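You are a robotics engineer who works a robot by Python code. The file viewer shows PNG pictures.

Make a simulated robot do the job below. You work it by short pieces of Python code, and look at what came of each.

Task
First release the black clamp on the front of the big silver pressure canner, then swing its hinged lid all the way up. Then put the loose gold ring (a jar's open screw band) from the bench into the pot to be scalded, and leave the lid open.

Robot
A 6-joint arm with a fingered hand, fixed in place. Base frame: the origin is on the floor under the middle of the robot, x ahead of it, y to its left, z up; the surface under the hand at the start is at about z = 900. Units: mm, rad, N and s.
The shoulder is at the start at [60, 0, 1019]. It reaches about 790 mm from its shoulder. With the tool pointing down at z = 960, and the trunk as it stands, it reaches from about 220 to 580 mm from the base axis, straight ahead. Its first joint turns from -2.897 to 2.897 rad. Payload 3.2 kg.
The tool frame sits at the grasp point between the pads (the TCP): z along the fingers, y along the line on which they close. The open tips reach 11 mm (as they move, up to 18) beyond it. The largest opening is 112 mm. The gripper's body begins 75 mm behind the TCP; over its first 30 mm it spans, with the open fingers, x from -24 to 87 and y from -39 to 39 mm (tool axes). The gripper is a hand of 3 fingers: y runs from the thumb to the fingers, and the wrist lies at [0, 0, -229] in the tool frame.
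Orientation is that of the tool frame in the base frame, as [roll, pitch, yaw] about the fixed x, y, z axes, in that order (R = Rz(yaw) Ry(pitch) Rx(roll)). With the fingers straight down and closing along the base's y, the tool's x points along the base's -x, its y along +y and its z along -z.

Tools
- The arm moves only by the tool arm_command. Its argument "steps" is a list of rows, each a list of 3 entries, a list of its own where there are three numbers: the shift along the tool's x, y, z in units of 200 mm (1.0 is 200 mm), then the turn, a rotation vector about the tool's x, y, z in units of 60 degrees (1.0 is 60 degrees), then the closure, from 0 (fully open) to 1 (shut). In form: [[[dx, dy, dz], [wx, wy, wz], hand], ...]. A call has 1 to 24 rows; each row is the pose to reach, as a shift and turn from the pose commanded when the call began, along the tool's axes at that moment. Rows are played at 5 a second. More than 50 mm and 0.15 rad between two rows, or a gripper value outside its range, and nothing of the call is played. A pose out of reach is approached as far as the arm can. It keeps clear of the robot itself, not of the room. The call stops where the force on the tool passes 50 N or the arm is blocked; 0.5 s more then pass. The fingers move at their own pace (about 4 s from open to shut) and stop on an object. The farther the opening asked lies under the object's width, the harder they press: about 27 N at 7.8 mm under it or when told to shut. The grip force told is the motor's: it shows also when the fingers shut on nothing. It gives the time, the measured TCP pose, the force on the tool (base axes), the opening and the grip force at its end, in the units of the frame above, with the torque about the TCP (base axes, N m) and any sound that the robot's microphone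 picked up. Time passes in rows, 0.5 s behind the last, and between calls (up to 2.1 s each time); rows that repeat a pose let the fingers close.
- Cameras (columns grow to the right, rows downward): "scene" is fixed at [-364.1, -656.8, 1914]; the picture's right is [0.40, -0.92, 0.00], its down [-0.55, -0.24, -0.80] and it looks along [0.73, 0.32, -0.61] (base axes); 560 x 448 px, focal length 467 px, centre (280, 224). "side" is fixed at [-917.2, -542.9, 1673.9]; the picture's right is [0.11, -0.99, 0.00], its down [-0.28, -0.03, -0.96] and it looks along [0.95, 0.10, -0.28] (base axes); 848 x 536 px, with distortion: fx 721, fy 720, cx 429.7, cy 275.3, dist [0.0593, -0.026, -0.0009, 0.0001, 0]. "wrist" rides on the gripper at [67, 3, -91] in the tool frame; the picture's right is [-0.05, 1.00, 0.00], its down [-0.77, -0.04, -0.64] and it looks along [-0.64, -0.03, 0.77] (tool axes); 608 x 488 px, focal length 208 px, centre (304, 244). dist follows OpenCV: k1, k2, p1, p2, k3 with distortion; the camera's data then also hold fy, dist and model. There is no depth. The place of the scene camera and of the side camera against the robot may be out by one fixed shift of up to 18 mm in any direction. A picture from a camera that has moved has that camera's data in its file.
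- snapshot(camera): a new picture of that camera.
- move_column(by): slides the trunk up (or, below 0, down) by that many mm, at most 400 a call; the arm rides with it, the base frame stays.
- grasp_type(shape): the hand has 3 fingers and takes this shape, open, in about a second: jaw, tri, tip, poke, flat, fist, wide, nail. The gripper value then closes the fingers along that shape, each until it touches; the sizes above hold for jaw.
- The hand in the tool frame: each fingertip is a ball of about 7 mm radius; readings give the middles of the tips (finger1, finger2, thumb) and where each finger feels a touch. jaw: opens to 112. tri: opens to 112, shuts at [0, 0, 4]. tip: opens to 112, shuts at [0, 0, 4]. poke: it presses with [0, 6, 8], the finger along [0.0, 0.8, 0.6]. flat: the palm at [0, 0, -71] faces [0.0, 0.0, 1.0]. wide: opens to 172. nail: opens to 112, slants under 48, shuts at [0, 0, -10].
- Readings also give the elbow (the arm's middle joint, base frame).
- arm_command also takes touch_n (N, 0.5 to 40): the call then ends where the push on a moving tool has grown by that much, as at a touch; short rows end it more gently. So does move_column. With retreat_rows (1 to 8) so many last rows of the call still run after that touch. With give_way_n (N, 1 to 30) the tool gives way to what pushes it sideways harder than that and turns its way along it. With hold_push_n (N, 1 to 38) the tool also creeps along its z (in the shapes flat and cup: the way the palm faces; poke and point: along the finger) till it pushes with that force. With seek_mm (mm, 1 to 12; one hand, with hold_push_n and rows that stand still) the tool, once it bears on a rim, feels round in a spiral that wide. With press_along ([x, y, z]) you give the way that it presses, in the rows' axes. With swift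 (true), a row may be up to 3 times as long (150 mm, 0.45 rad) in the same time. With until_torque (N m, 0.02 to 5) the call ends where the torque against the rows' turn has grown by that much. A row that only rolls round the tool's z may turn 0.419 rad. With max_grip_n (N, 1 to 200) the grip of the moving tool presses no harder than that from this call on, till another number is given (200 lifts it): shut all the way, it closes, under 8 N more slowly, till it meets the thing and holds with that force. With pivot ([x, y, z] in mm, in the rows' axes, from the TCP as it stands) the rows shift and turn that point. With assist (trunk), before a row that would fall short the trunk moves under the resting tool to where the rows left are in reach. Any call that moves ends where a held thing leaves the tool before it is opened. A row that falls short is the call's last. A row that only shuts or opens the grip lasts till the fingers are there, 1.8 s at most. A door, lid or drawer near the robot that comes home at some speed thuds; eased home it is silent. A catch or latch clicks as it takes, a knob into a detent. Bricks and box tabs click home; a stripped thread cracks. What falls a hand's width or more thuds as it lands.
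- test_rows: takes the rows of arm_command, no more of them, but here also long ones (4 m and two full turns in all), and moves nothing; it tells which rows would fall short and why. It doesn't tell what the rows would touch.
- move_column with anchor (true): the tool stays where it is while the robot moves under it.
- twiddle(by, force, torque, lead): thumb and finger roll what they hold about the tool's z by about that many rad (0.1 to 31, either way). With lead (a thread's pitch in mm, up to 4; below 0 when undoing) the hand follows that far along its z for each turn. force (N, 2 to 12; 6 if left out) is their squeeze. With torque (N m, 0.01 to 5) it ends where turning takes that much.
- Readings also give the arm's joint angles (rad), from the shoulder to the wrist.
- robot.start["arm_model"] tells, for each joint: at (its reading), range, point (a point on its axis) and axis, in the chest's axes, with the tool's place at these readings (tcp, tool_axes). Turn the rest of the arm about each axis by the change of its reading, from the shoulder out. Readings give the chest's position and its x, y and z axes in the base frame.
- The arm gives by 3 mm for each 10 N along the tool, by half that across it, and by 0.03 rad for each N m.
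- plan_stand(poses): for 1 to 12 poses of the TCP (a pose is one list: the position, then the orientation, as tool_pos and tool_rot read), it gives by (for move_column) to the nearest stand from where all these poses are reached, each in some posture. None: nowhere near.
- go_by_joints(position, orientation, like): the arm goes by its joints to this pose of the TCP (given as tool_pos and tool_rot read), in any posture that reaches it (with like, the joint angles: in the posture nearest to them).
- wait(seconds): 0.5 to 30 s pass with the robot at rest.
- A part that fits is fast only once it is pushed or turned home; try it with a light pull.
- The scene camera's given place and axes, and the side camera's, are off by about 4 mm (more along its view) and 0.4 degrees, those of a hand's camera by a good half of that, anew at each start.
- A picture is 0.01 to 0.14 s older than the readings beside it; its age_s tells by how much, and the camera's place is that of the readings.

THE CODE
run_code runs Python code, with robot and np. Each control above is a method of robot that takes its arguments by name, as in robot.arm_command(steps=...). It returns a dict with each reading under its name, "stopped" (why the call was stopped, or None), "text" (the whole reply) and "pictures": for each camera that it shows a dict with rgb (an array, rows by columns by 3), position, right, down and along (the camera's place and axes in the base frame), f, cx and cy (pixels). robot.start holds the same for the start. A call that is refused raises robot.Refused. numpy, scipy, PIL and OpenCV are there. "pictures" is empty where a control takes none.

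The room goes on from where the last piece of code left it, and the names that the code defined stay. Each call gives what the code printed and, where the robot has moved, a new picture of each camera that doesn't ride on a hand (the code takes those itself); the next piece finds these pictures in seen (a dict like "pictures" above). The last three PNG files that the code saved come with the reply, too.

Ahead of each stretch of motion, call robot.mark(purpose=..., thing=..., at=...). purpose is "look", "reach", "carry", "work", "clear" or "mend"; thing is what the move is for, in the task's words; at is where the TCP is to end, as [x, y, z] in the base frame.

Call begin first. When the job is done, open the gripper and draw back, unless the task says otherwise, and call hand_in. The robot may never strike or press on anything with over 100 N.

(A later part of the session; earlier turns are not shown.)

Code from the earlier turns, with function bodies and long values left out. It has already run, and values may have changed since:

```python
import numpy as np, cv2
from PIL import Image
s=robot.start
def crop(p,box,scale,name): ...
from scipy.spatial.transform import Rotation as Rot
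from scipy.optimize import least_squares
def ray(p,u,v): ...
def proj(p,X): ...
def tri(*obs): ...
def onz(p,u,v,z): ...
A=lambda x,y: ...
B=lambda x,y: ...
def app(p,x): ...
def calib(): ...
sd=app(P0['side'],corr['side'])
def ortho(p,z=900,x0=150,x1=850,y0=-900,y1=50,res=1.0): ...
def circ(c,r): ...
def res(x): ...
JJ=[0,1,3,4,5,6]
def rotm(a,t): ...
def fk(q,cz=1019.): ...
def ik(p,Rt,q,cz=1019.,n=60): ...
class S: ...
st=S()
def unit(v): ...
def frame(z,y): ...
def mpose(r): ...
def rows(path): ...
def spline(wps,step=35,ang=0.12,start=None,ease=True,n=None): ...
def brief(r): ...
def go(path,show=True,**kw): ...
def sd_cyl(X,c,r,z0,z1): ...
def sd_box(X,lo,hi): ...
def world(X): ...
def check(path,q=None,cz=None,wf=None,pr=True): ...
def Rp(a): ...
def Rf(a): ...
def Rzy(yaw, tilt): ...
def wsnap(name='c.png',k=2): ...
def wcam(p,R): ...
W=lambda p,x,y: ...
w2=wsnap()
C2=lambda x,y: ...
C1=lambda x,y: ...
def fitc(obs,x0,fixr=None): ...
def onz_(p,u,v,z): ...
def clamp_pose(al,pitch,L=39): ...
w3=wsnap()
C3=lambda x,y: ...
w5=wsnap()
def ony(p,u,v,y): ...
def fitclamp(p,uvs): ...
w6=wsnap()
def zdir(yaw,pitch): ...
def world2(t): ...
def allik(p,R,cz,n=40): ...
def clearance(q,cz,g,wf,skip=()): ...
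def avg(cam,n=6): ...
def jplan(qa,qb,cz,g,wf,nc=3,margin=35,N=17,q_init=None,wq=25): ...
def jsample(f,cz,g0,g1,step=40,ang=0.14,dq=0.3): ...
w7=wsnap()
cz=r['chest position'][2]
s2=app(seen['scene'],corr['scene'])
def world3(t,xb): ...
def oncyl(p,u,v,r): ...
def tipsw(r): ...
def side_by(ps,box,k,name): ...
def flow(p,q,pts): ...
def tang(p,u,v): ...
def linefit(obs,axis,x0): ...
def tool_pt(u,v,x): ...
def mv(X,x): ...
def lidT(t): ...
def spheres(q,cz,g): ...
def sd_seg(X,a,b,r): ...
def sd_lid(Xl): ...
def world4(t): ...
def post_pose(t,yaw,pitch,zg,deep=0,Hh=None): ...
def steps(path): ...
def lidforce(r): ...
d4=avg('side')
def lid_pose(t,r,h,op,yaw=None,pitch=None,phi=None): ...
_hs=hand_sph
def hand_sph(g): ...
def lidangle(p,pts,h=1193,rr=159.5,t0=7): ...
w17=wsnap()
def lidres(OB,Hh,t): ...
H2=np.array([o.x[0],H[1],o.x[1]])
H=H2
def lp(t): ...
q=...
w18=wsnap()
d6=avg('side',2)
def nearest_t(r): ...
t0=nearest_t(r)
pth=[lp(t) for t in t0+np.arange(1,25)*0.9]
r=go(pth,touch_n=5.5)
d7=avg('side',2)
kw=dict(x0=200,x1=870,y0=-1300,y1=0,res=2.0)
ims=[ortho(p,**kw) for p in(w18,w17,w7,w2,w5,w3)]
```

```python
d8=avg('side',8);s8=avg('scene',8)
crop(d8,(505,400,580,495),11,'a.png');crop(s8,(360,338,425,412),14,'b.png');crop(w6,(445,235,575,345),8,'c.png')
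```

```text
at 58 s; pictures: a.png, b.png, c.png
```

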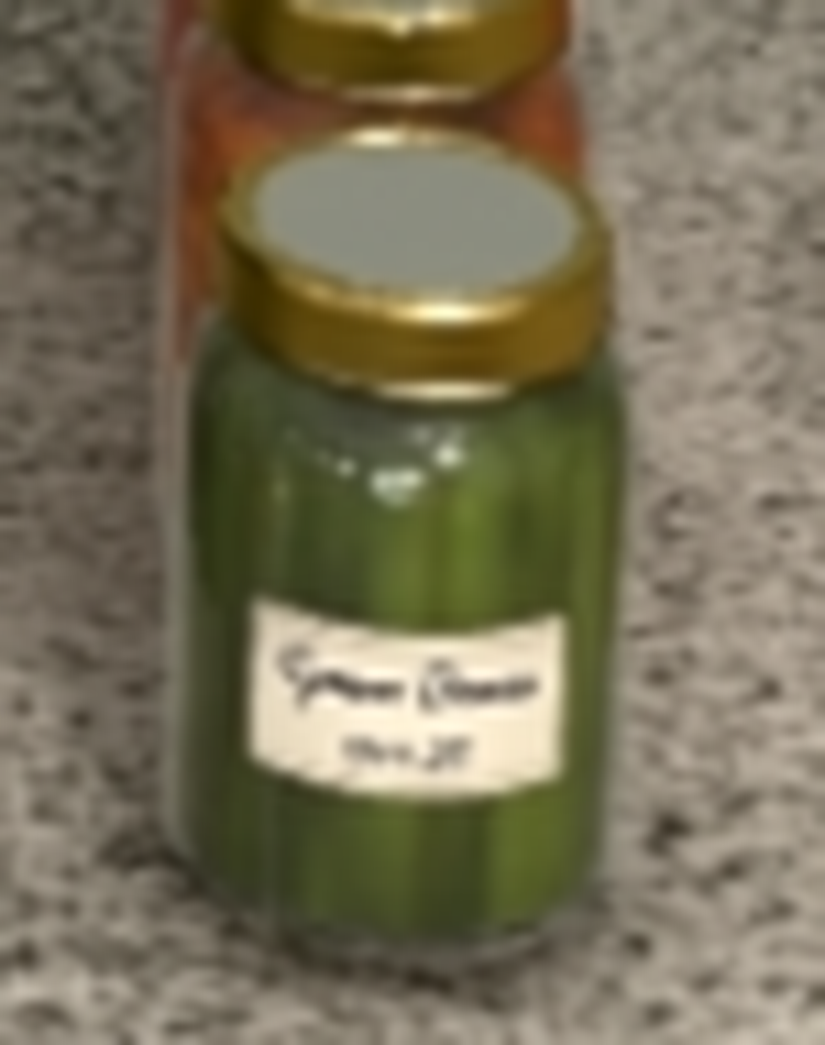

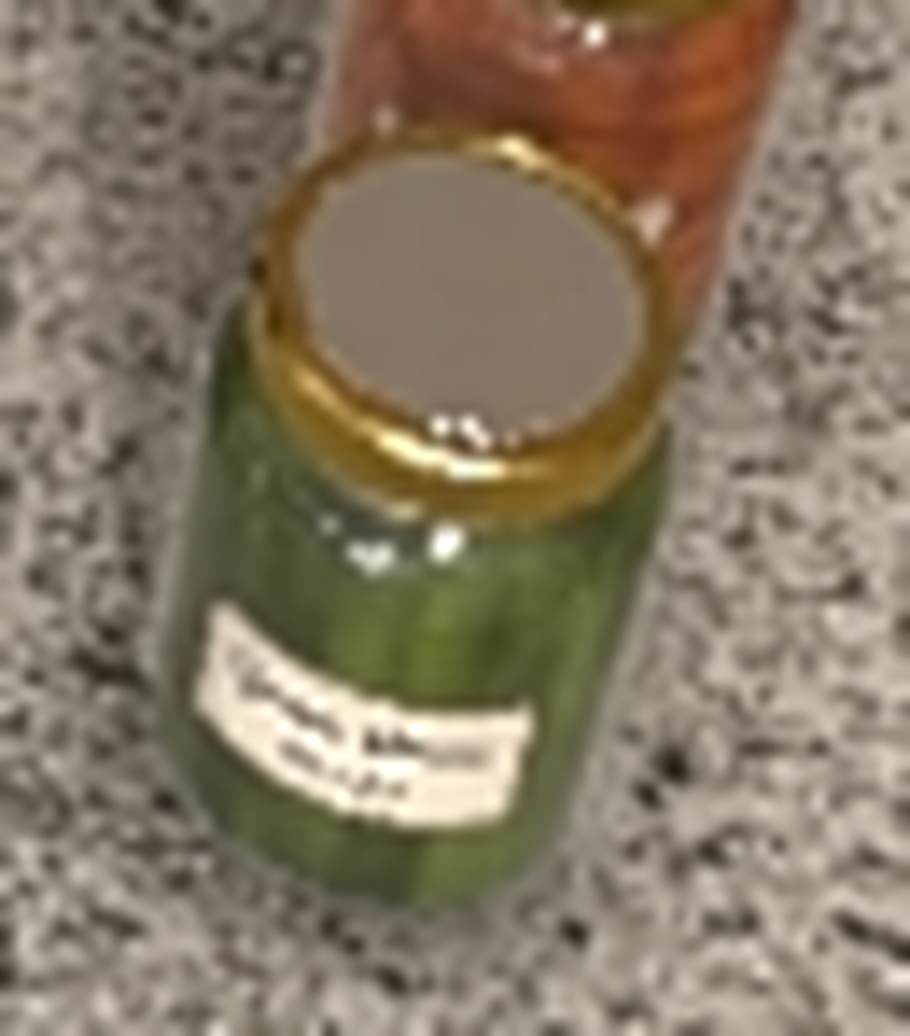

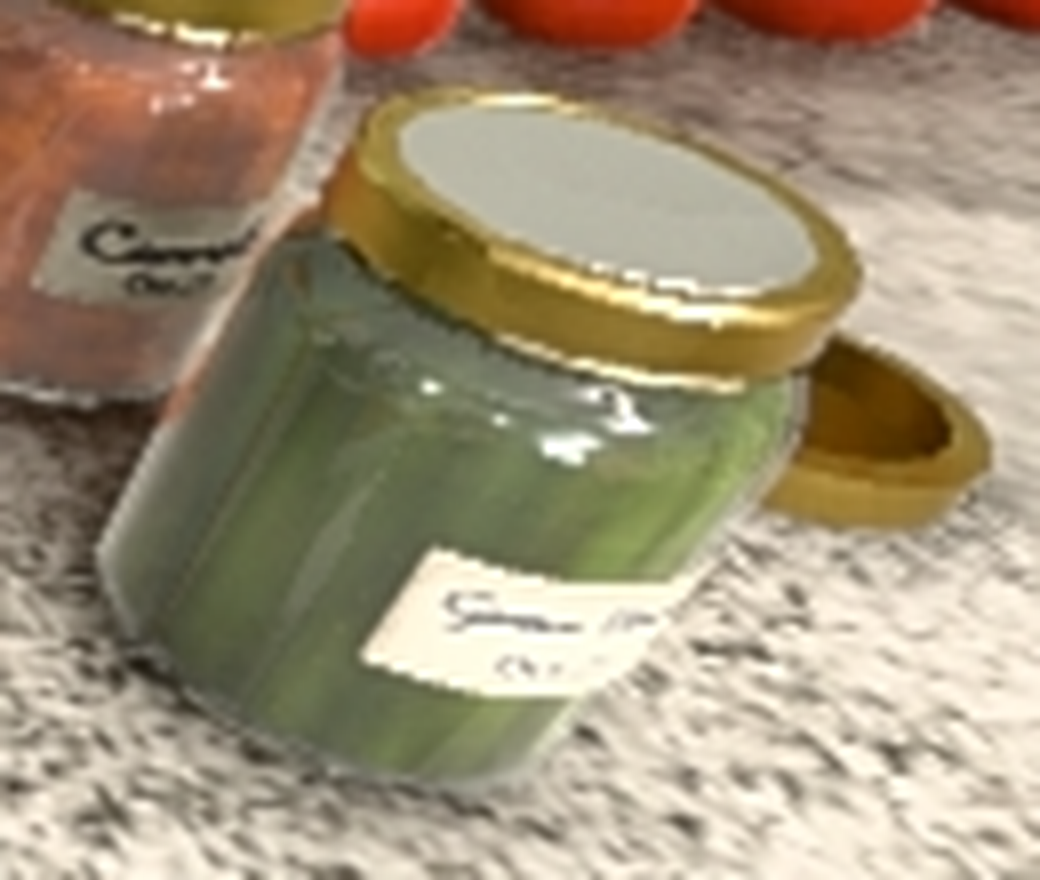

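```python
JD=lambda x,y:(d8,505+x/11,400+y/11);JS=lambda x,y:(s8,360+x/14,338+y/14);JW=lambda x,y:(w6,445+x/8,235+y/8)
print('lid centre',tri(JD(418,222),JS(472,298),JW(600,195),(w2,420+297/4,732/4),W(w7,982,607)),tri(JD(418,222),JS(472,298)))
JC=tri(JD(418,222),JS(472,298),JW(600,195),(w2,420+297/4,732/4))[0]
def tangc(c,p,u,v):
    o,d=ray(p,u,v);t=-(o[:2]-c[:2])@d[:2]/(d[:2]@d[:2]);X=o+t*d;return float(round(np.linalg.norm(X[:2]-c[:2]),1)),float(round(X[2],1))
def cylc(c,r,p,u,v):
    o,d=ray(p,u,v);e=o[:2]-c[:2];a=d[:2]@d[:2];b=2*d[:2]@e;cc=e@e-r*r;return o+d*(-b-np.sqrt(b*b-4*a*cc))/(2*a)
print('band',[tangc(JC,*a) for a in(JD(224,250),JD(610,270),JS(250,310),JS(675,360),JW(338,180),JW(850,310))])
print('body',[tangc(JC,*a) for a in(JD(185,420),JD(632,430),JD(168,820),JD(608,840),JS(155,640),JS(590,720),JS(205,380),JS(680,460),JW(100,550),JW(250,280),JW(800,430),JW(540,740))])
print('band lower edge',cylc(JC,35,*JD(420,398)),cylc(JC,35,*JW(560,362)),'upper',cylc(JC,35,*JD(420,315)),cylc(JC,35,*JW(560,285)))
print('bottom front',cylc(JC,37,*JD(400,962)),cylc(JC,37,*JW(300,725)))
# ring
RD=lambda x,y:(d7,585+x/16,438+y/16);RS=lambda x,y:(s2,425+x/16,360+y/16)
outer=[RD(205,300),RD(290,207),RD(440,178),RD(600,205),RD(730,272),RD(792,360),RD(730,448),RD(560,487),RD(400,455),RD(260,378),RS(245,400),RS(300,290),RS(440,248),RS(580,290),RS(690,390),RS(732,510),RS(690,620),RS(560,672),RS(400,620),RS(290,520),JW(990,455),JW(950,390),JW(850,337),JW(880,485)]
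inner=[RD(268,290),RD(738,355),RD(560,450),RD(400,420),RS(292,390),RS(420,290),RS(688,500),RS(550,620),RS(400,560),JW(953,432),JW(880,462)]
def res(x):
    return [np.linalg.norm(onz_(*a,x[2])[:2]-x[:2])-x[3] for a in outer]+[np.linalg.norm(onz_(*a,x[2])[:2]-x[:2])-x[4] for a in inner]
o=least_squares(res,[410,-775,917,36,29]);print('ring',o.x,o.fun.round(1));RC=o.x
print('ring bottom',cylc(RC,RC[3],*RD(540,588)),cylc(RC,RC[3],*RS(420,680)),cylc(RC,RC[3],*JW(830,528)))
print('radial ring',np.hypot(RC[0]-60,RC[1]),'jar',np.hypot(JC[0]-60,JC[1]))
print('carrot',tri((s8,403.8,325.2),(d8,540,394.5),W(w6,936,448)))
print('empty jar',onz(d8,672,490,900),'mill tip',tri((s8,478,385),(d8,642,410)))
print('ctrl corner',tri(A(555,940),B(620,880)),tri(A(525,1000),B(608,925)),tri(A(527,1072),B(608,1050)))
```

```text
lid centre (array([ 345.9, -620.7, 1022.3]), [0.2, 0.4, 2.9, 2.3, 3.9]) (array([ 346.8, -620.7, 1021.8]), [0.1, 0.1])
band [(33.5, 1014.4), (32.3, 1016.5), (34.1, 1004.7), (32.3, 1025.0), (31.8, 1011.2), (35.5, 1020.8)]
body [(39.2, 981.2), (37.3, 986.5), (39.8, 902.3), (36.7, 906.4), (38.3, 909.8), (34.6, 926.7), (38.9, 983.9), (37.2, 1001.5), (38.8, 900.8), (36.9, 983.3), (39.5, 996.8), (37.7, 909.8)]
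band lower edge [ 310.92 -619.78 1007.54] [ 317.76 -600.29 1009.53] upper [ 310.95 -619.2  1023.03] [ 321.25 -596.25 1023.83]
bottom front [ 308.91 -620.25  900.86] [ 318.1  -596.68  911.15]
ring [ 409.88 -773.07  913.73   35.74   28.49] [ 1.1 -1.1 -0.6 -1.5 -2.5 -1.7 -0.6  2.5  1.6  0.6 -0.3 -0.4  0.8  1.2  0.4 -0.6 -0.8  0.  -1.1 -1.1  0.8  3.1  1.4 -1.1  0.5 -0.9  1.2  1.3  0.3  0.5  0.3
 -1.2 -3.2  2.6 -1.5]
ring bottom [ 374.14 -772.77  898.25] [ 374.27 -769.98  904.35] [ 375.72 -762.57  900.01]
radial ring 848.5639033347303 jar 683.7426562676926
carrot (array([ 454.5, -619.9, 1024.5]), [1.0, 0.8, 1.5])
empty jar [ 329.  -863.4  900. ] mill tip (array([ 319.4, -795.3, 1066.3]), [0.1, 0.1])
ctrl corner (array([ 261.2, -403.6,  974.1]), [0.3, 0.3]) (array([ 227.8, -402.3,  970.9]), [0.1, 0.1]) (array([ 234.4, -401.2,  902.6]), [0.1, 0.1])
at 58 s; pictures: none, as the robot has not moved
```

```python
def spheres(q,cz,g):
    x,R,pts,axs=fk(q,cz);c,r=hand_sph(g);C=list(x+c@R.T);r=list(r)
    for u in np.linspace(0,1,7): C.append(pts[1]*(1-u)+pts[2]*u);r.append(58-10*u)
    for k in(-14,14): C.append(pts[2]+k*axs[2]);r.append(52)
    for u in(0.5,): C.append(pts[2]*(1-u)+pts[3]*u);r.append(42)
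    for u in np.linspace(0,1,7): C.append(pts[3]*(1-u)+pts[4]*u);r.append(39-4*u)
    return np.array(C),np.array(r)
def overlay(p,q,cz,g,box,k,name):
    im=np.array(Image.fromarray(p['rgb']).crop(box).resize(((box[2]-box[0])*k,(box[3]-box[1])*k),Image.LANCZOS))
    C,r=spheres(np.array(q),cz,g);m=np.zeros(im.shape[:2],'u1')
    for c,a in zip(C,r):
        uv=(proj(p,c)-box[:2])*k;rad=a*p['f']/((c-p['position'])@p['along'])*k
        cv2.circle(m,(int(uv[0]),int(uv[1])),int(rad),1,-1)
    cs,_=cv2.findContours(m,cv2.RETR_LIST,cv2.CHAIN_APPROX_NONE);cv2.drawContours(im,cs,-1,(255,0,0),1)
    Image.fromarray(im).save(name)
overlay(sd,s['joint angles'],1019,0,(110,250,330,536),4,'a.png')
overlay(d8,st.r['joint angles'],1105.5,.63,(110,140,370,450),4,'b.png')
overlay(s2,[1.84,0.298,0,2.044,0.593,2.349,-1.649],1105.8,.6,(20,220,290,448),4,'c.png')
print('clamp tip',tri((s8,235,316),(d8,360.7,367)),tri((s8,245,329.5),(d8,374.5,382.5)))
```

```text
clamp tip (array([ 189.4, -304.9, 1185.3]), [0.8, 0.8]) (array([ 185. , -328.7, 1160. ]), [1.0, 1.0])
at 58 s; pictures: a.png, b.png, c.png
```

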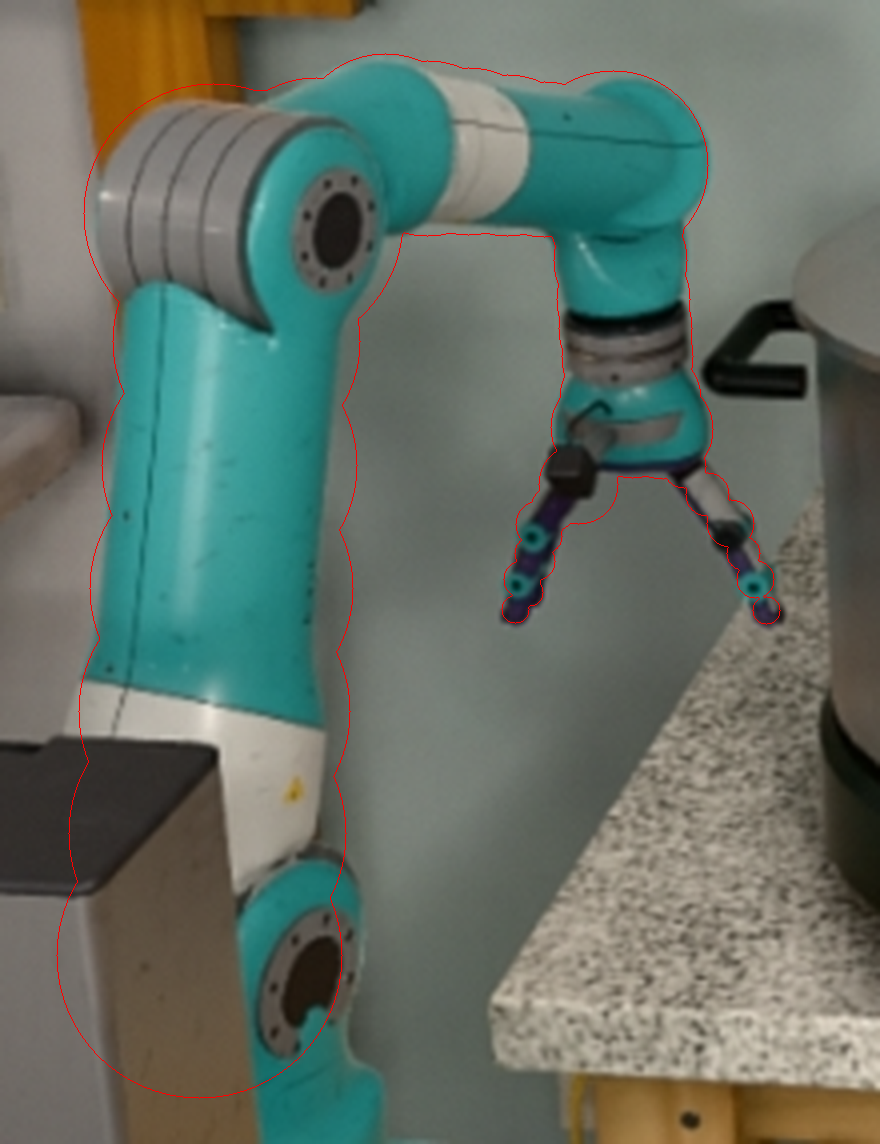

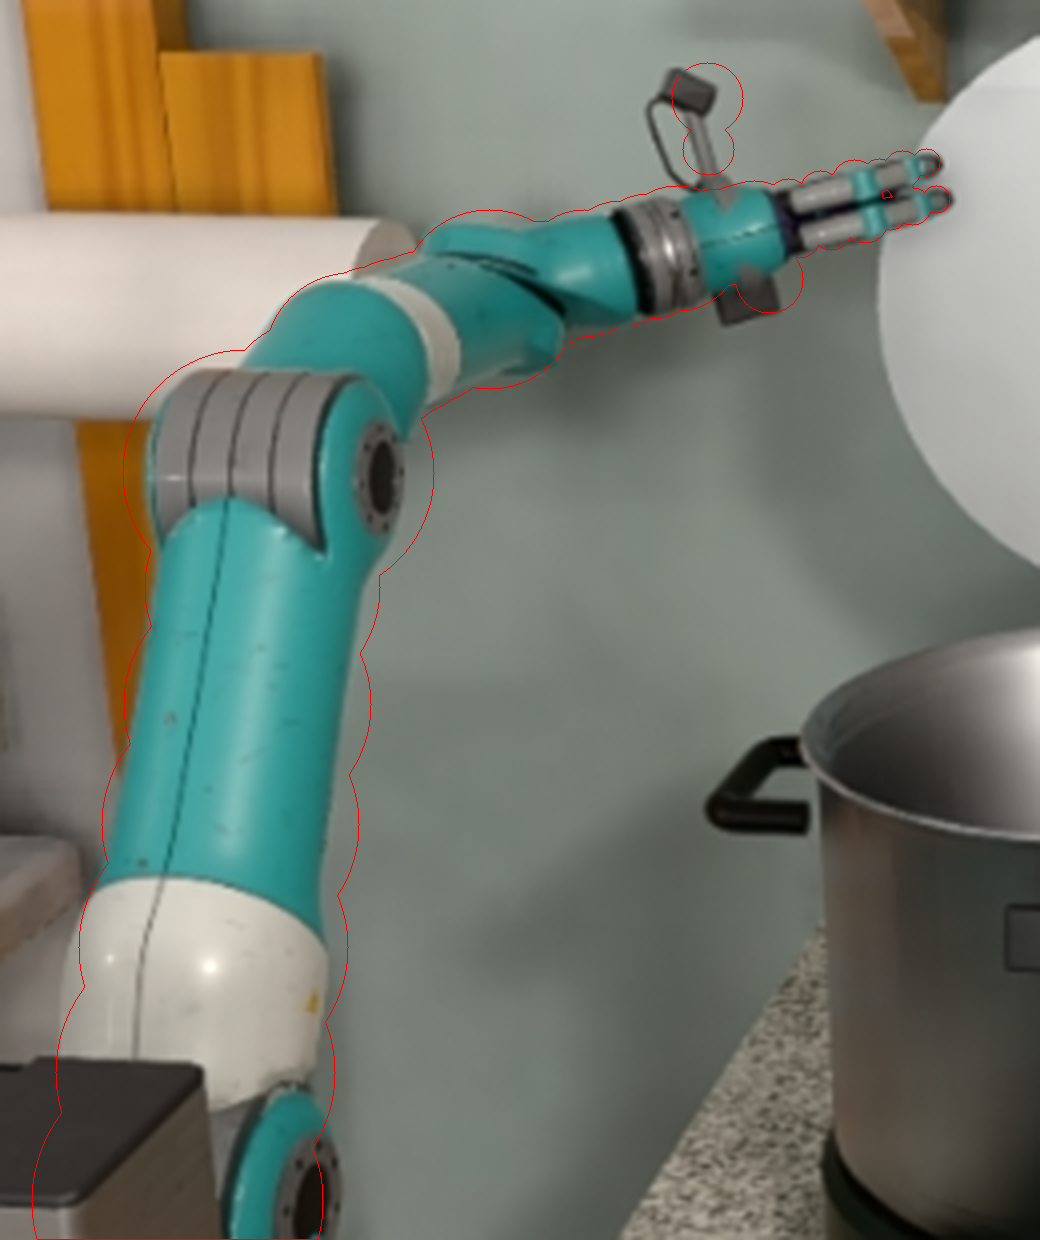

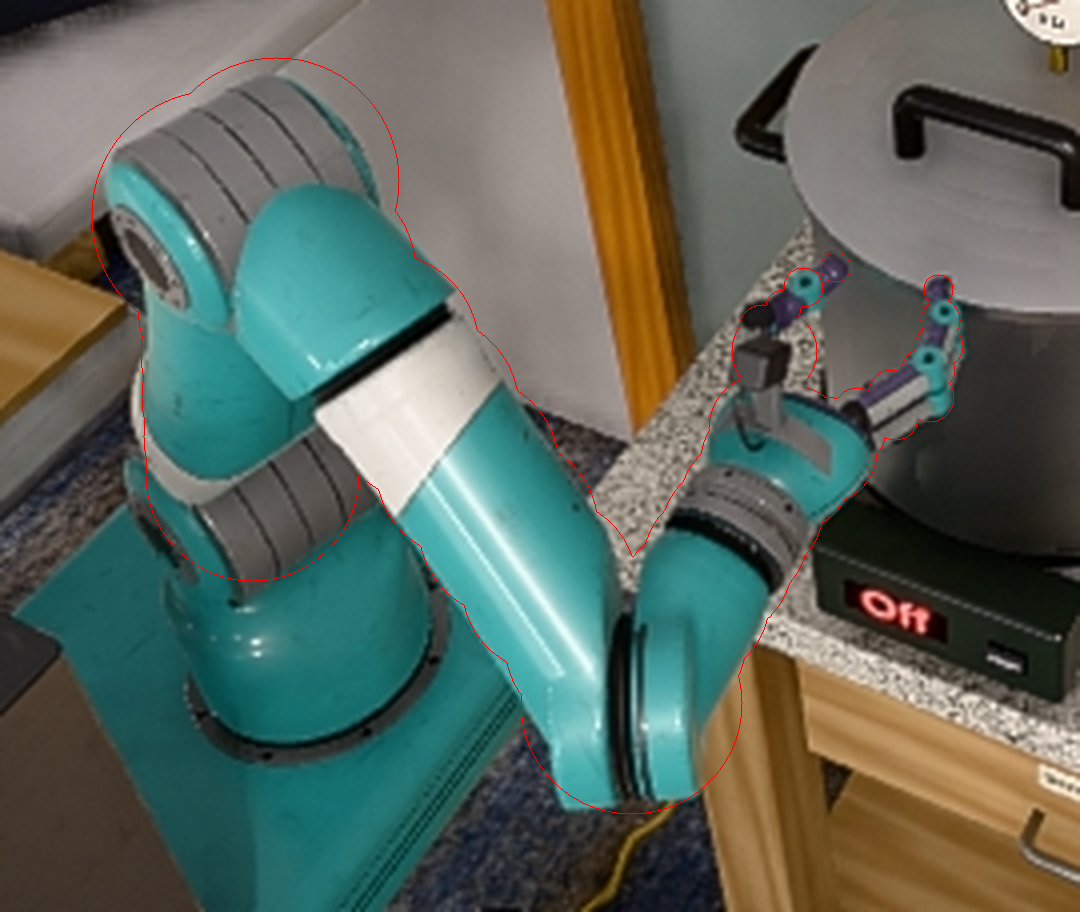

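```python
def hand_sph(g):
    c,r_=_hs(g);c=c.copy();c[-2]=[72,3,-102];c[-1]=[45,3,-104];return np.vstack([c,[-32,0,-103]]),np.r_[r_,19]
POT=np.array([412.,-318.5]);JC=np.array([346.,-620.]);RING=np.array([410.,-773.])
T92=lidT(92)
def world5(jar=True,ring=None):
    def wf(X):
        d={};Xl=(X-H)@T92+H
        d['lid']=sd_lid(Xl)
        Q=np.stack([np.linalg.norm(X[:,:2]-POT,axis=1),X[:,2]],1)
        d['pot']=np.minimum(sd_cyl(X,POT,150,900,1190),sd_cyl(X,POT,157,1184,1193))
        d['plate']=sd_cyl(X,POT,160,900,962)
        d['clamp']=np.minimum(sd_box(X,[183,-331,1155],[193,-305,1187]),sd_box(X,[190,-331,1147],[248,-305,1166]))
        d['grey']=sd_box(X,[-500,-130,0],[-105,130,1400])
        d['hR']=sd_box(X,[362,-523,1140],[468,-460,1158]);d['hL']=sd_box(X,[362,-175,1140],[468,-118,1158])
        d['ctrl']=sd_box(X,[230,-403,900],[290,-235,975]);d['bench']=sd_box(X,[215,-2000,0],[860,-50,900])
        d['shelf']=sd_box(X,[620,-2000,1540],[860,-105,1570])
        d['carrot']=sd_cyl(X,[454,-620],39,900,1025);d['empty']=sd_cyl(X,[328,-868],45,900,1030)
        d['mill']=sd_seg(X,[315,-815,1066],[315,-1000,1066],36)
        if jar: d['jar']=np.minimum(sd_cyl(X,JC,38,900,995),sd_cyl(X,JC,34,900,1023))
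        if ring is not None: d['ring']=sd_cyl(X,ring,36,900,915)
        return d
    return wf
def jar_frame(t,psi):
    v=zdir(psi,0);u=zdir(psi+90,0);a=np.sin(np.radians(t))*v-np.cos(np.radians(t))*np.array([0,0,1.]);return u,v,a
def jar_tool(G,t,psi,P):
    u,v,a=jar_frame(t,psi);P=np.radians(P);z=np.cos(P)*u+np.sin(P)*a;x=np.sin(P)*u-np.cos(P)*a
    R=np.stack([x,np.cross(z,x),z],1);return np.array(G,float)-4*z,R
LG=83
qj=np.array([1.2,0.9,0,0.6,0.26,-1.0,0.0])
for P in(36,40,44,48,52):
    best=[]
    for c_ in range(840,1107,15):
        for ua in range(25,75,5):
            p,R=jar_tool([*JC,900+LG],0,ua-90,P);D=np.linalg.norm(p-229*R[:,2]-[60,0,c_])
            if D>554: continue
            q,e=ik(p,R,qj,c_)
            if e<1e-3: best.append((clearance(q,c_,0.2,world5(False)),c_,ua,round(D),q[JJ]))
    best.sort(key=lambda b:-b[0][0]);print(P);[print('  ',b) for b in best[:4]]
```

```text
36
   ((10, 'clamp', 43), 930, 40, 552, array([1.29, 0.94, 0.6 , 0.37, 1.01, 0.47]))
   ((10, 'clamp', 43), 1005, 30, 552, array([1.34, 1.08, 0.6 , 0.56, 1.06, 0.12]))
   ((9, 'clamp', 43), 960, 35, 552, array([1.32, 1.  , 0.6 , 0.46, 1.04, 0.3 ]))
   ((2, 'clamp', 43), 945, 40, 547, array([1.29, 0.92, 0.69, 0.43, 0.94, 0.43]))
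40
   ((2, 'clamp', 42), 1050, 30, 553, array([1.33, 1.15, 0.58, 0.51, 1.04, 0.14]))
   ((-3, 'clamp', 43), 1065, 35, 540, array([1.31, 1.08, 0.79, 0.61, 0.84, 0.17]))
   ((-3, 'clamp', 42), 1080, 35, 539, array([1.31, 1.09, 0.81, 0.66, 0.81, 0.13]))
   ((-4, 'clamp', 43), 1050, 35, 543, array([1.31, 1.06, 0.76, 0.57, 0.88, 0.2 ]))
44
   ((-8, 'clamp', 42), 1050, 35, 553, array([1.29, 1.12, 0.59, 0.37, 1.01, 0.34]))
   ((-8, 'clamp', 42), 1065, 35, 550, array([1.29, 1.13, 0.63, 0.41, 0.96, 0.31]))
   ((-8, 'clamp', 42), 1080, 35, 548, array([1.29, 1.14, 0.67, 0.45, 0.92, 0.28]))
   ((-9, 'clamp', 42), 1095, 35, 547, array([1.29, 1.15, 0.69, 0.49, 0.88, 0.25]))
48
52
at 58 s; pictures: none, as the robot has not moved
```

```python
def allclear(q,cz,g,wf,lim=25):
    C,r=spheres(q,cz,g);return {k:(round((v-r).min()),int((v-r).argmin())) for k,v in wf(C).items() if (v-r).min()<lim}
qj=np.array([1.25,0.9,0,0.6,0.2,1.0,0.5])
for LG in(83,):
  for P in(25,30,34,37,40):
    best=[]
    for ua in range(30,66,3):
        p,R=jar_tool([*JC,900+LG],0,ua-90,P);wv=p-229*R[:,2];rad=np.hypot(wv[0]-60,wv[1])
        for D in(555,548,540):
            if rad>D: continue
            c_=wv[2]-np.sqrt(D*D-rad*rad)
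            q,e=ik(p,R,qj,c_)
            if e<1e-3: best.append((clearance(q,c_,0.2,world5(False))[0],round(c_),ua,D,q[JJ],allclear(q,c_,0.2,world5(False))))
    best.sort(key=lambda b:-b[0]);print(P);[print('  ',b) for b in best[:4]]
```

```text
25
   (47, 900, 30, 555, array([1.37, 0.99, 0.54, 0.68, 1.12, 0.1 ]), {})
   (44, 879, 33, 555, array([1.36, 0.94, 0.54, 0.64, 1.08, 0.2 ]), {})
   (44, 899, 33, 548, array([1.36, 0.91, 0.68, 0.73, 1.01, 0.11]), {})
   (43, 923, 30, 548, array([1.37, 0.96, 0.68, 0.78, 1.05, 0.  ]), {})
30
   (41, 896, 36, 555, array([1.33, 0.94, 0.54, 0.5 , 1.07, 0.33]), {})
   (39, 915, 33, 555, array([1.35, 0.98, 0.54, 0.55, 1.09, 0.23]), {})
   (39, 880, 39, 555, array([1.31, 0.91, 0.54, 0.45, 1.04, 0.43]), {})
   (37, 938, 30, 555, array([1.36, 1.02, 0.54, 0.6 , 1.12, 0.13]), {})
34
   (24, 911, 39, 555, array([1.3 , 0.95, 0.54, 0.38, 1.05, 0.45]), {'clamp': (24, 44)})
   (23, 927, 36, 555, array([1.32, 0.98, 0.54, 0.44, 1.08, 0.35]), {'clamp': (23, 43)})
   (23, 897, 42, 555, array([1.29, 0.92, 0.54, 0.33, 1.03, 0.55]), {'clamp': (23, 44)})
   (23, 862, 54, 555, array([1.21, 0.85, 0.54, 0.06, 0.96, 0.95]), {'clamp': (23, 45)})
37
   (12, 921, 42, 555, array([1.28, 0.95, 0.54, 0.28, 1.04, 0.56]), {'clamp': (12, 44)})
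   (11, 1002, 30, 555, array([1.34, 1.1 , 0.54, 0.5 , 1.11, 0.16]), {'clamp': (11, 43)})
   (11, 953, 36, 555, array([1.31, 1.01, 0.54, 0.39, 1.08, 0.37]), {'clamp': (11, 43)})
   (11, 936, 39, 555, array([1.3 , 0.97, 0.54, 0.34, 1.06, 0.46]), {'clamp': (11, 43)})
40
   (5, 1038, 30, 555, array([1.33, 1.15, 0.54, 0.47, 1.08, 0.17]), {'clamp': (5, 42)})
   (0, 1006, 33, 555, array([1.32, 1.09, 0.54, 0.41, 1.08, 0.28]), {'clamp': (0, 43)})
   (-1, 1041, 33, 548, array([1.32, 1.09, 0.68, 0.52, 0.96, 0.2 ]), {'clamp': (-1, 43)})
   (-2, 1096, 30, 548, array([1.33, 1.19, 0.68, 0.63, 0.94, 0.04]), {'clamp': (-2, 41)})
at 58 s; pictures: none, as the robot has not moved
```

```python
PJ=35;LG=85;RF=7
def hook_pose(hk,t,psi,P=None,L=None):
    # hk: lowest point of the jar's bottom edge
    P=PJ if P is None else P;L=LG if L is None else L
    u,v,a=jar_frame(t,psi);n=np.cross(u,a);n=n if n[2]<0 or (t==0 and n@v<0) else -n
    G=np.array(hk,float)+[0,0,RF]-(38-RF)*n-(L-RF)*a
    return (*jar_tool(G,t,psi,P),G)
def jar_sph(p,R,P=None,L=None):
    P=np.radians(PJ if P is None else P);L=LG if L is None else L;a=R@np.array([-np.cos(P),0,np.sin(P)]);u=R@np.array([np.sin(P),0,np.cos(P)]);y=R[:,1];G=p+4*R[:,2]
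    return np.array([G+h*a+rr*(np.cos(k)*u+np.sin(k)*y) for h,rr in((L-7,31),(L-45,31),(L-88,31),(L-118,28)) for k in np.arange(12)*np.pi/6]),7
def jarclear(p,R,wf,lim=25):
    C,r=jar_sph(p,R);return {k:round((v-r).min()) for k,v in wf(C).items() if (v-r).min()<lim}
ur=unit([RING[0]-60,RING[1],0])
qn=np.array([1.34,1.1,0,0.54,2.5,-1.1,2.0])
for cz_ in(960,985,1010):
    for ua in(27,30,33):
        p,R=jar_tool([*JC,900+LG],0,ua-90,PJ);D=np.linalg.norm(p-229*R[:,2]-[60,0,cz_])
        q,e=ik(p,R,qj,cz_);print('pick',cz_,ua,round(D),round(e,3),allclear(q,cz_,0.2,world5(False)))
cz_=985
p,R=jar_tool([*JC,900+LG],0,30-90,PJ);print([q[JJ] for q in allik(p,R,cz_)])
for t in(66,72,76,80):
    for psi in(10,14,18,22):
        for inn in np.arange(25,-15,-0.5):
            hk=np.r_[RING,912]-(29-inn)*ur;p,R,G=hook_pose(hk,t,psi);D=np.linalg.norm(p-229*R[:,2]-[60,0,cz_])
            if D<=558:break
        q,e=ik(p,R,[1.2,1.2,0,.5,0,.5,0],cz_,150)
        print(t,psi,'in',inn,q[JJ],round(e,3),allclear(q,cz_,0.33,world5(False)),jarclear(p,R,world5(False),40))
```

```text
pick 960 27 568 0.058 {}
pick 960 30 561 0.0 {}
pick 960 33 554 0.0 {'clamp': (16, 43)}
pick 985 27 562 0.004 {}
pick 985 30 555 0.0 {'clamp': (16, 43)}
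pick 985 33 548 0.0 {'clamp': (5, 43)}
pick 1010 27 557 0.0 {'clamp': (20, 43)}
pick 1010 30 549 0.0 {'clamp': (9, 43)}
pick 1010 33 542 0.0 {'clamp': (3, 43)}
[array([ 1.34,  1.07,  0.55, -2.01, -1.11, -2.39]), array([1.34, 1.07, 0.55, 0.53, 1.11, 0.15])]
66 10 in -6.0 [1.22 1.27 0.46 0.47 0.1  2.26] 0.0 {} {'bench': 12}
66 14 in -2.5 [ 1.19  1.27  0.46  2.55 -0.11  0.31] 0.0 {'pot': (20, 44)} {'bench': 12}
66 18 in -1.0 [ 1.15  1.27  0.45  2.11 -0.21  0.82] 0.0 {'pot': (6, 45), 'ctrl': (24, 41)} {'bench': 12}
66 22 in -1.5 [ 1.12  1.27  0.46  1.97 -0.31  1.03] 0.0 {'pot': (-9, 45), 'ctrl': (20, 41)} {'bench': 12}
72 10 in 1.0 [1.24 1.31 0.45 1.69 0.09 1.14] 0.0 {'bench': (18, 7)} {'bench': 12}
72 14 in 5.0 [ 1.2   1.3   0.46  1.03 -0.03  1.87] 0.0 {'ctrl': (24, 41), 'bench': (18, 7)} {'bench': 12}
72 18 in 7.5 [ 1.17  1.26  0.62  2.86  0.22 -1.05] 1.017 {'pot': (10, 45), 'ctrl': (16, 46), 'carrot': (16, 15)} {'bench': 12}
72 22 in 8.0 [ 1.13  1.23  0.75  2.86  0.38 -1.11] 1.077 {'pot': (-7, 45), 'plate': (6, 29), 'ctrl': (6, 46), 'bench': (21, 32), 'carrot': (-17, 15)} {'bench': 12}
76 10 in 4.5 [1.25 1.33 0.45 2.2  0.14 0.66] 0.0 {'ctrl': (22, 45), 'bench': (13, 7)} {'bench': 12}
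76 14 in 9.0 [ 1.21  1.33  0.47  2.86  0.1  -0.3 ] 0.327 {'ctrl': (16, 45), 'bench': (13, 7)} {'bench': 12}
76 18 in 12.0 [ 1.18  1.3   0.58  2.86  0.23 -0.83] 0.836 {'pot': (15, 44), 'ctrl': (9, 45), 'bench': (18, 7)} {'bench': 12}
76 22 in 13.0 [ 1.14  1.26  0.7   2.86  0.39 -0.97] 0.969 {'pot': (-2, 45), 'plate': (10, 29), 'ctrl': (0, 46), 'bench': (16, 7), 'carrot': (-6, 15)} {'bench': 12}
80 10 in 7.0 [1.25 1.56 0.03 0.86 0.16 2.05] 0.02 {'ctrl': (0, 45), 'bench': (3, 7)} {'bench': 12}
80 14 in 12.5 [ 1.22  1.36  0.46  2.86  0.16 -0.13] 0.188 {'ctrl': (7, 45), 'bench': (6, 7)} {'bench': 12}
80 18 in 15.5 [ 1.18  1.33  0.55  2.86  0.26 -0.63] 0.673 {'pot': (18, 44), 'ctrl': (0, 45), 'bench': (7, 7)} {'bench': 12}
80 22 in 17.0 [ 1.14  1.3   0.66  2.86  0.41 -0.82] 0.866 {'pot': (1, 45), 'plate': (8, 47), 'ctrl': (-6, 46), 'bench': (6, 9), 'carrot': (4, 15)} {'bench': 12}
at 58 s; pictures: none, as the robot has not moved
```

```python
cz=st.r['chest position'][2];CZ2=990;UA=29.5
pj,Rj=jar_tool([*JC,900+LG],0,UA-90,PJ);uj=zdir(UA,0)
qp,e=ik(pj,Rj,qj,CZ2);print(np.linalg.norm(pj-229*Rj[:,2]-[60,0,CZ2]),qp[JJ],allclear(qp,CZ2,.1,world5(False)))
ppre=pj-72*uj+[0,0,8]
for c_ in(1106,1080,1050,1020,990):
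    q,e=ik(ppre+[0,0,c_-CZ2],Rj,qp,c_);print(c_,q[JJ],allclear(q,c_,.1,world5(),50))
qpre=q
pm,Rm=mpose(st.r)
pout=pm+[-14,42,4];qo,e=ik(pout,Rm,st.r['joint angles'],cz);print(qo[JJ],allclear(qo,cz,.55,world5(),50))
for k in np.linspace(0,1,6):
    q,e=ik(pm+k*(pout-pm),Rm,st.r['joint angles'],cz);print(allclear(q,cz,.625-.075*k,world5(),50))
f,c=jplan(qo,qpre,cz,.3,world5(),nc=4,margin=40,N=25,q_init=np.array([0,-.4,.3,0,0,0]));print(c)
pthT,QsT=jsample(f,cz,.55,0.08,step=46,dq=0.25)
for (p,R,g),q in zip(pthT,QsT):print(p.round(),q[JJ],clearance(q,cz,g,world5()))
```

```text
554.6281310926173 [1.35 1.08 0.55 0.54 1.11 0.13] {'clamp': (16, 43)}
1106 [ 1.45  0.79  1.08  0.75  1.03 -0.18] {}
1080 [ 1.45  0.79  1.08  0.75  1.03 -0.18] {}
1050 [ 1.45  0.79  1.08  0.75  1.03 -0.18] {}
1020 [ 1.45  0.79  1.08  0.75  1.03 -0.18] {'clamp': (47, 44), 'jar': (47, 0)}
990 [ 1.45  0.79  1.08  0.75  1.03 -0.18] {'clamp': (46, 44), 'jar': (42, 0)}
[-0.12  0.38  1.25  1.72 -1.33  0.33] {'lid': (17, 6)}
{'lid': (-5, 0)}
{'lid': (-2, 0)}
{'lid': (2, 0)}
{'lid': (6, 6)}
{'lid': (11, 6)}
{'lid': (17, 6)}
10640.554867412706
[ 543. -141. 1422.] [-0.12  0.18  1.5   1.73 -1.26  0.35] (37, 'lid', 12)
[ 505. -162. 1410.] [-0.05  0.01  1.7   1.7  -1.12  0.35] (42, 'lid', 12)
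[ 478. -195. 1393.] [ 0.08 -0.1   1.84  1.64 -0.92  0.33] (63, 'lid', 12)
[ 458. -231. 1375.] [ 0.25 -0.15  1.91  1.56 -0.69  0.29] (82, 'lid', 12)
[ 440. -269. 1358.] [ 0.43 -0.17  1.94  1.48 -0.45  0.24] (93, 'grey', 40)
[ 423. -308. 1341.] [ 0.62 -0.15  1.94  1.4  -0.21  0.18] (97, 'grey', 40)
[ 404. -346. 1324.] [ 0.79 -0.1   1.9   1.32  0.02  0.12] (105, 'pot', 32)
[ 385. -384. 1309.] [ 0.96 -0.03  1.84  1.24  0.23  0.06] (96, 'pot', 32)
[ 364. -422. 1294.] [1.1  0.06 1.75 1.16 0.43 0.01] (86, 'pot', 32)
[ 344. -459. 1278.] [ 1.22  0.17  1.64  1.08  0.61 -0.03] (74, 'pot', 12)
[ 325. -494. 1257.] [ 1.31  0.3   1.51  0.99  0.76 -0.06] (54, 'pot', 12)
[ 308. -527. 1229.] [ 1.38  0.44  1.36  0.9   0.89 -0.08] (34, 'pot', 12)
[ 295. -553. 1195.] [ 1.42  0.58  1.23  0.83  0.97 -0.1 ] (41, 'hR', 12)
[ 287. -573. 1155.] [ 1.44  0.7   1.13  0.77  1.02 -0.13] (36, 'hR', 12)
[ 280. -583. 1111.] [ 1.45  0.79  1.08  0.75  1.03 -0.18] (53, 'hR', 12)
at 58 s; pictures: none, as the robot has not moved
```

```python
st.p,st.R=pm,Rm
first=[(pm+0.25*(pout-pm)+[-2,0,0],Rm,0.6),(pm+0.6*(pout-pm),Rm,0.57),(pout,Rm,0.55)]
full=first+pthT;print(len(full),steps(full))
t=robot.test_rows(steps=rows(full))['text'];print(t)
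if t.startswith('every'):
    robot.mark(purpose='clear',thing='hinged lid',at=[float(v) for v in pout.round()])
    r=go(first,show=False)
    robot.mark(purpose='reach',thing='jar of beans, to rake in the gold ring',at=[float(v) for v in pj.round()])
    r=go(pthT)
    w20=wsnap()
```

```text
18 (np.float64(45.4920705405713), np.float64(0.08428839414675969))
every row is in reach
fingertips at the last pose, as now bent (base frame): [[283.0, -611.0, 1115.0], [273.0, -606.0, 1098.0], [304.0, -561.0, 1107.0]]
stopped: None
t: 60.8
tool_pos: [415.7, -341.8, 1331.4]
tool_rot: [2.624, -1.323, -0.237]
wrist_force: [0.6, 0.3, -1.2]
ft_torque: [0.03, -0.03, -0.02]
gripper_width: 74.5
gripper_force: 0.1
shape: tip
fingertips: [[9.2, 44.0, 4.7], [-10.5, 43.2, 4.8], [-0.5, -45.0, 3.4]]
joint angles: [0.759, -0.091, 0.0, 1.878, 1.529, -0.014, -0.073]
elbow: [65.3, -5.3, 1404.9]
out of reach, approached as far as the arm can: row 7 (row 7: the arm can't take that pose from this posture; short by 10.0 mm and 0.017 rad)
joints allow a turn about the tool's z of: [4.363, -3.665]
chest position: [0.2, 1.5, 1105.4]
at 61 s; pictures: scene, side, c.png
```

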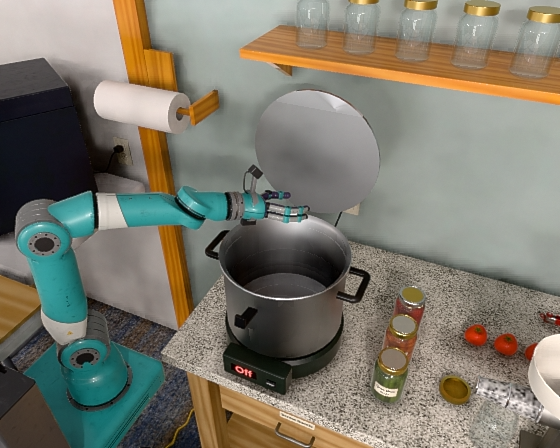

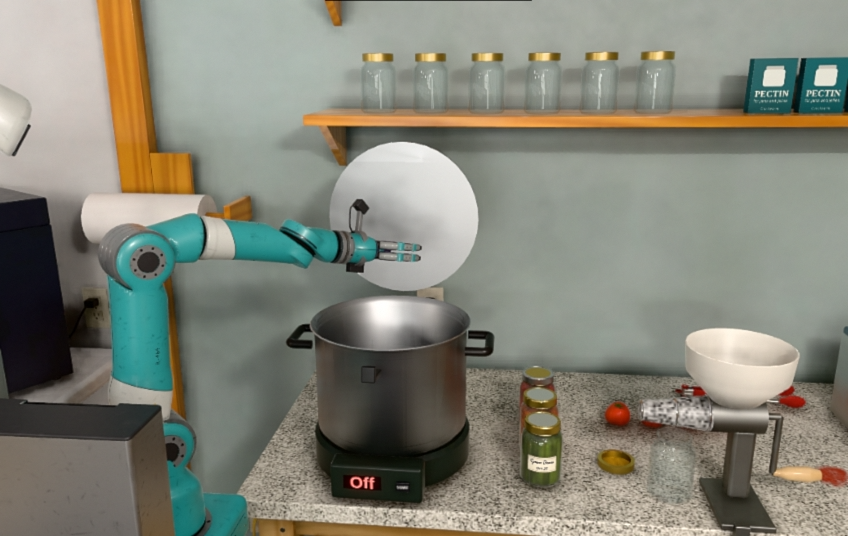

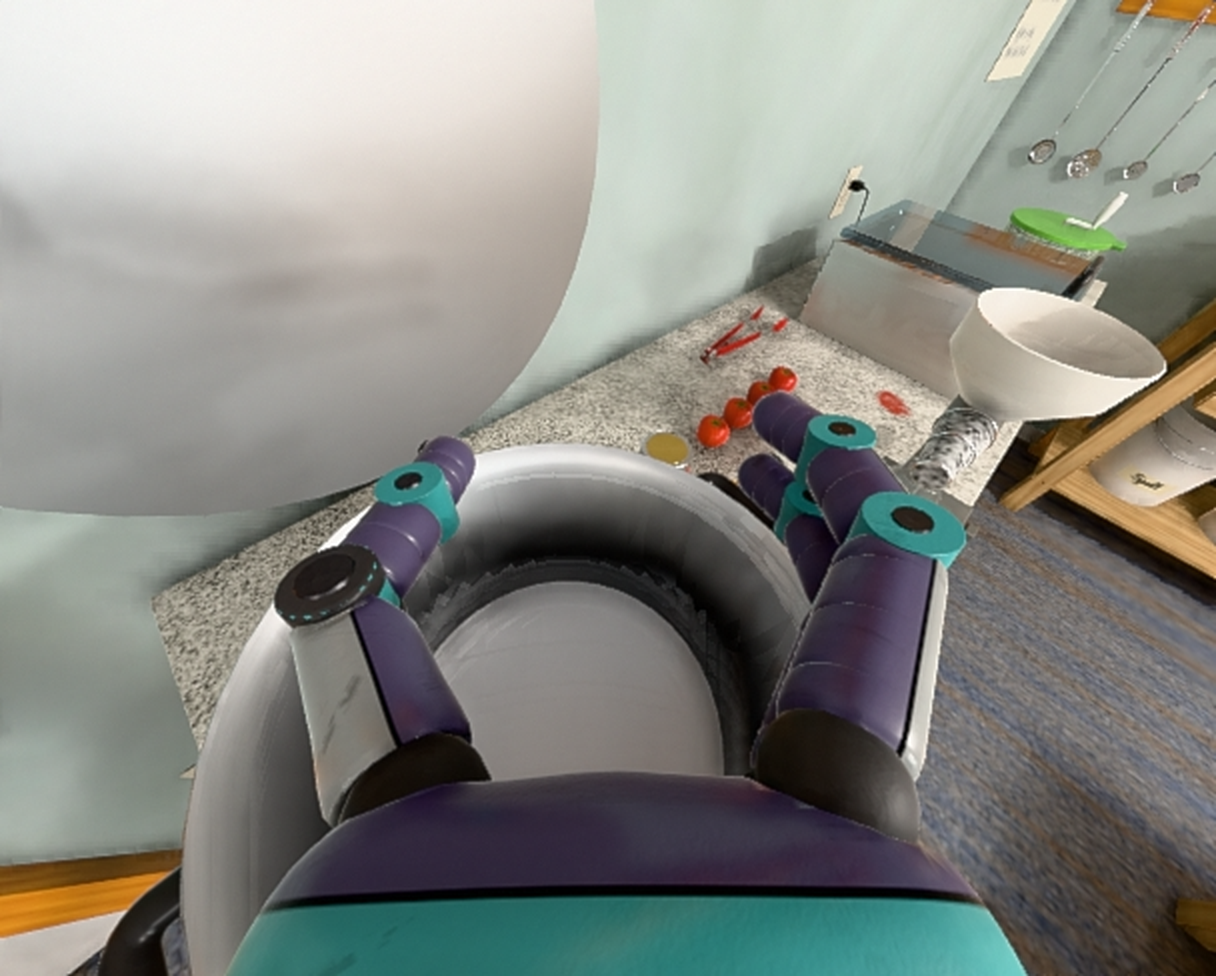

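```python
FL=np.diag([-1.,-1,1])
_jt=jar_tool
def jar_tool(G,t,psi,P):
    p,R=_jt(G,t,psi,P);return p,R@FL
_js=jar_sph
def jar_sph(p,R,P=None,L=None): return _js(p,R@FL,P,L)
qjn=np.array([1.34,1.07,0,0.55,-2.01,-1.11,0.75])
for cz_ in(1020,1045,1070):
    for ua in(21,24,27):
        p,R=jar_tool([*JC,900+LG],0,ua-90,PJ);D=np.linalg.norm(p-229*R[:,2]-[60,0,cz_])
        q,e=ik(p,R,qjn,cz_);print('pick',cz_,ua,round(D),round(e,3),q[JJ],allclear(q,cz_,0.15,world5(False)))
    for t in(72,76,79):
        for psi in(15,18,20):
            for inn in np.arange(25,-15,-0.5):
                hk=np.r_[RING,912]-(29-inn)*ur;p,R,G=hook_pose(hk,t,psi);D=np.linalg.norm(p-229*R[:,2]-[60,0,cz_])
                if D<=558:break
            q,e=ik(p,R,[1.2,1.3,0,.5,0.3,-.3,-0.6],cz_,150)
            print('  ',t,psi,'in',inn,q[JJ],round(e,3),allclear(q,cz_,0.33,world5(False)),jarclear(p,R,world5(False),40))
```

```text
pick 1020 21 571 0.049 [ 1.38  1.38  0.03 -1.92 -1.44  0.89] {}
pick 1020 24 562 0.013 [ 1.37  1.27  0.26 -1.94 -1.29  0.79] {}
pick 1020 27 555 0.0 [ 1.36  1.14  0.55 -1.95 -1.12  0.64] {'clamp': (17, 43)}
   72 15 in 6.5 [ 1.19  1.37  0.46  0.6  -0.11 -0.8 ] 0.0 {'pot': (22, 44), 'bench': (21, 13)} {'bench': 12}
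   72 18 in 8.0 [ 1.17  1.36  0.46  1.07 -0.17 -1.21] 0.0 {'pot': (12, 44), 'bench': (21, 13), 'carrot': (18, 30)} {'bench': 12}
   72 20 in 8.5 [ 1.15  1.37  0.46  1.23 -0.22 -1.34] 0.0 {'pot': (5, 45), 'bench': (21, 13), 'carrot': (13, 30)} {'bench': 12}
   76 15 in 10.0 [ 1.2   1.39  0.45  0.27 -0.16 -0.39] 0.0 {'ctrl': (22, 45), 'bench': (15, 13)} {'bench': 12}
   76 18 in 12.0 [ 1.18  1.39  0.45  0.73 -0.2  -0.81] 0.0 {'pot': (15, 44), 'ctrl': (20, 45), 'bench': (15, 13), 'carrot': (19, 30)} {'bench': 12}
   76 20 in 12.5 [ 1.16  1.39  0.46  0.93 -0.24 -0.98] 0.0 {'pot': (8, 44), 'ctrl': (20, 45), 'bench': (15, 13), 'carrot': (14, 30)} {'bench': 12}
   79 15 in 12.0 [ 1.21  1.41  0.45  0.17 -0.21 -0.22] 0.0 {'ctrl': (14, 45), 'bench': (10, 13)} {'bench': 12}
   79 18 in 14.0 [ 1.18  1.41  0.46  0.56 -0.24 -0.57] 0.0 {'pot': (17, 44), 'ctrl': (12, 45), 'bench': (10, 13), 'carrot': (21, 30)} {'bench': 12}
   79 20 in 15.0 [ 1.17  1.41  0.45  0.77 -0.27 -0.76] 0.0 {'pot': (10, 44), 'ctrl': (12, 45), 'bench': (10, 13), 'carrot': (16, 30)} {'bench': 12}
pick 1045 21 567 0.035 [ 1.38  1.4   0.09 -1.91 -1.38  0.81] {}
pick 1045 24 559 0.0 [ 1.37  1.24  0.43 -1.91 -1.19  0.63] {'clamp': (19, 41)}
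pick 1045 27 551 0.0 [ 1.36  1.14  0.63 -1.92 -1.05  0.53] {'clamp': (9, 41)}
   72 15 in 6.0 [ 1.19  1.42  0.45  0.44 -0.15 -0.62] 0.0 {'pot': (22, 44), 'bench': (21, 13)} {'bench': 12}
   72 18 in 7.5 [ 1.17  1.42  0.45  0.88 -0.2  -1.01] 0.0 {'pot': (12, 44), 'bench': (21, 13), 'carrot': (18, 30)} {'bench': 12}
   72 20 in 8.0 [ 1.15  1.42  0.45  1.07 -0.24 -1.16] 0.0 {'pot': (5, 44), 'bench': (21, 13), 'carrot': (13, 30)} {'bench': 12}
   76 15 in 8.5 [ 1.2   1.44  0.46  0.23 -0.21 -0.32] 0.0 {'bench': (15, 13)} {'bench': 12}
   76 18 in 10.5 [ 1.18  1.44  0.45  0.61 -0.24 -0.66] 0.0 {'pot': (15, 44), 'bench': (15, 13), 'carrot': (20, 30)} {'bench': 12}
   76 20 in 11.0 [ 1.16  1.44  0.46  0.8  -0.28 -0.82] 0.0 {'pot': (8, 44), 'ctrl': (24, 46), 'bench': (15, 13), 'carrot': (15, 30)} {'bench': 12}
   79 15 in 10.0 [ 1.21  1.46  0.45  0.16 -0.27 -0.18] 0.0 {'ctrl': (19, 45), 'bench': (10, 13)} {'bench': 12}
   79 18 in 12.0 [ 1.18  1.45  0.46  0.48 -0.29 -0.47] 0.0 {'pot': (17, 44), 'ctrl': (18, 45), 'bench': (10, 13), 'carrot': (22, 30)} {'bench': 12}
   79 20 in 13.0 [ 1.17  1.46  0.45  0.67 -0.32 -0.64] 0.0 {'pot': (10, 44), 'ctrl': (17, 46), 'bench': (10, 13), 'carrot': (17, 30)} {'bench': 12}
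pick 1070 21 564 0.037 [ 1.38  1.35  0.29 -1.89 -1.27  0.64] {'clamp': (24, 41)}
pick 1070 24 556 0.0 [ 1.37  1.24  0.52 -1.89 -1.12  0.52] {'clamp': (7, 41)}
pick 1070 27 548 0.0 [ 1.36  1.16  0.68 -1.88 -1.    0.44] {'clamp': (5, 41)}
   72 15 in 4.0 [ 1.19  1.46  0.45  0.35 -0.19 -0.5 ] 0.0 {'pot': (22, 44), 'bench': (21, 13)} {'bench': 12}
   72 18 in 5.5 [ 1.17  1.46  0.45  0.73 -0.24 -0.84] 0.0 {'pot': (12, 44), 'bench': (21, 13), 'carrot': (19, 30)} {'bench': 12}
   72 20 in 6.0 [ 1.15  1.46  0.45  0.92 -0.27 -0.99] 0.0 {'pot': (5, 44), 'bench': (21, 13), 'carrot': (14, 30)} {'bench': 12}
   76 15 in 6.0 [ 1.2   1.48  0.45  0.21 -0.26 -0.27] 0.0 {'bench': (15, 13)} {'bench': 12}
   76 18 in 8.0 [ 1.18  1.48  0.45  0.53 -0.29 -0.56] 0.0 {'pot': (15, 44), 'bench': (15, 13), 'carrot': (21, 30)} {'bench': 12}
   76 20 in 8.5 [ 1.16  1.48  0.46  0.71 -0.32 -0.71] 0.0 {'pot': (8, 44), 'bench': (15, 13), 'carrot': (16, 30)} {'bench': 12}
   79 15 in 7.0 [ 1.21  1.5   0.45  0.16 -0.32 -0.15] 0.0 {'ctrl': (24, 46), 'bench': (10, 13)} {'bench': 12}
   79 18 in 9.0 [ 1.18  1.5   0.46  0.44 -0.34 -0.4 ] 0.0 {'pot': (18, 44), 'ctrl': (21, 46), 'bench': (10, 13), 'carrot': (24, 30)} {'bench': 12}
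   79 20 in 10.0 [ 1.17  1.5   0.45  0.61 -0.36 -0.54] 0.0 {'pot': (10, 44), 'ctrl': (19, 46), 'bench': (10, 13), 'carrot': (18, 30)} {'bench': 12}
at 61 s; pictures: none, as the robot has not moved
```

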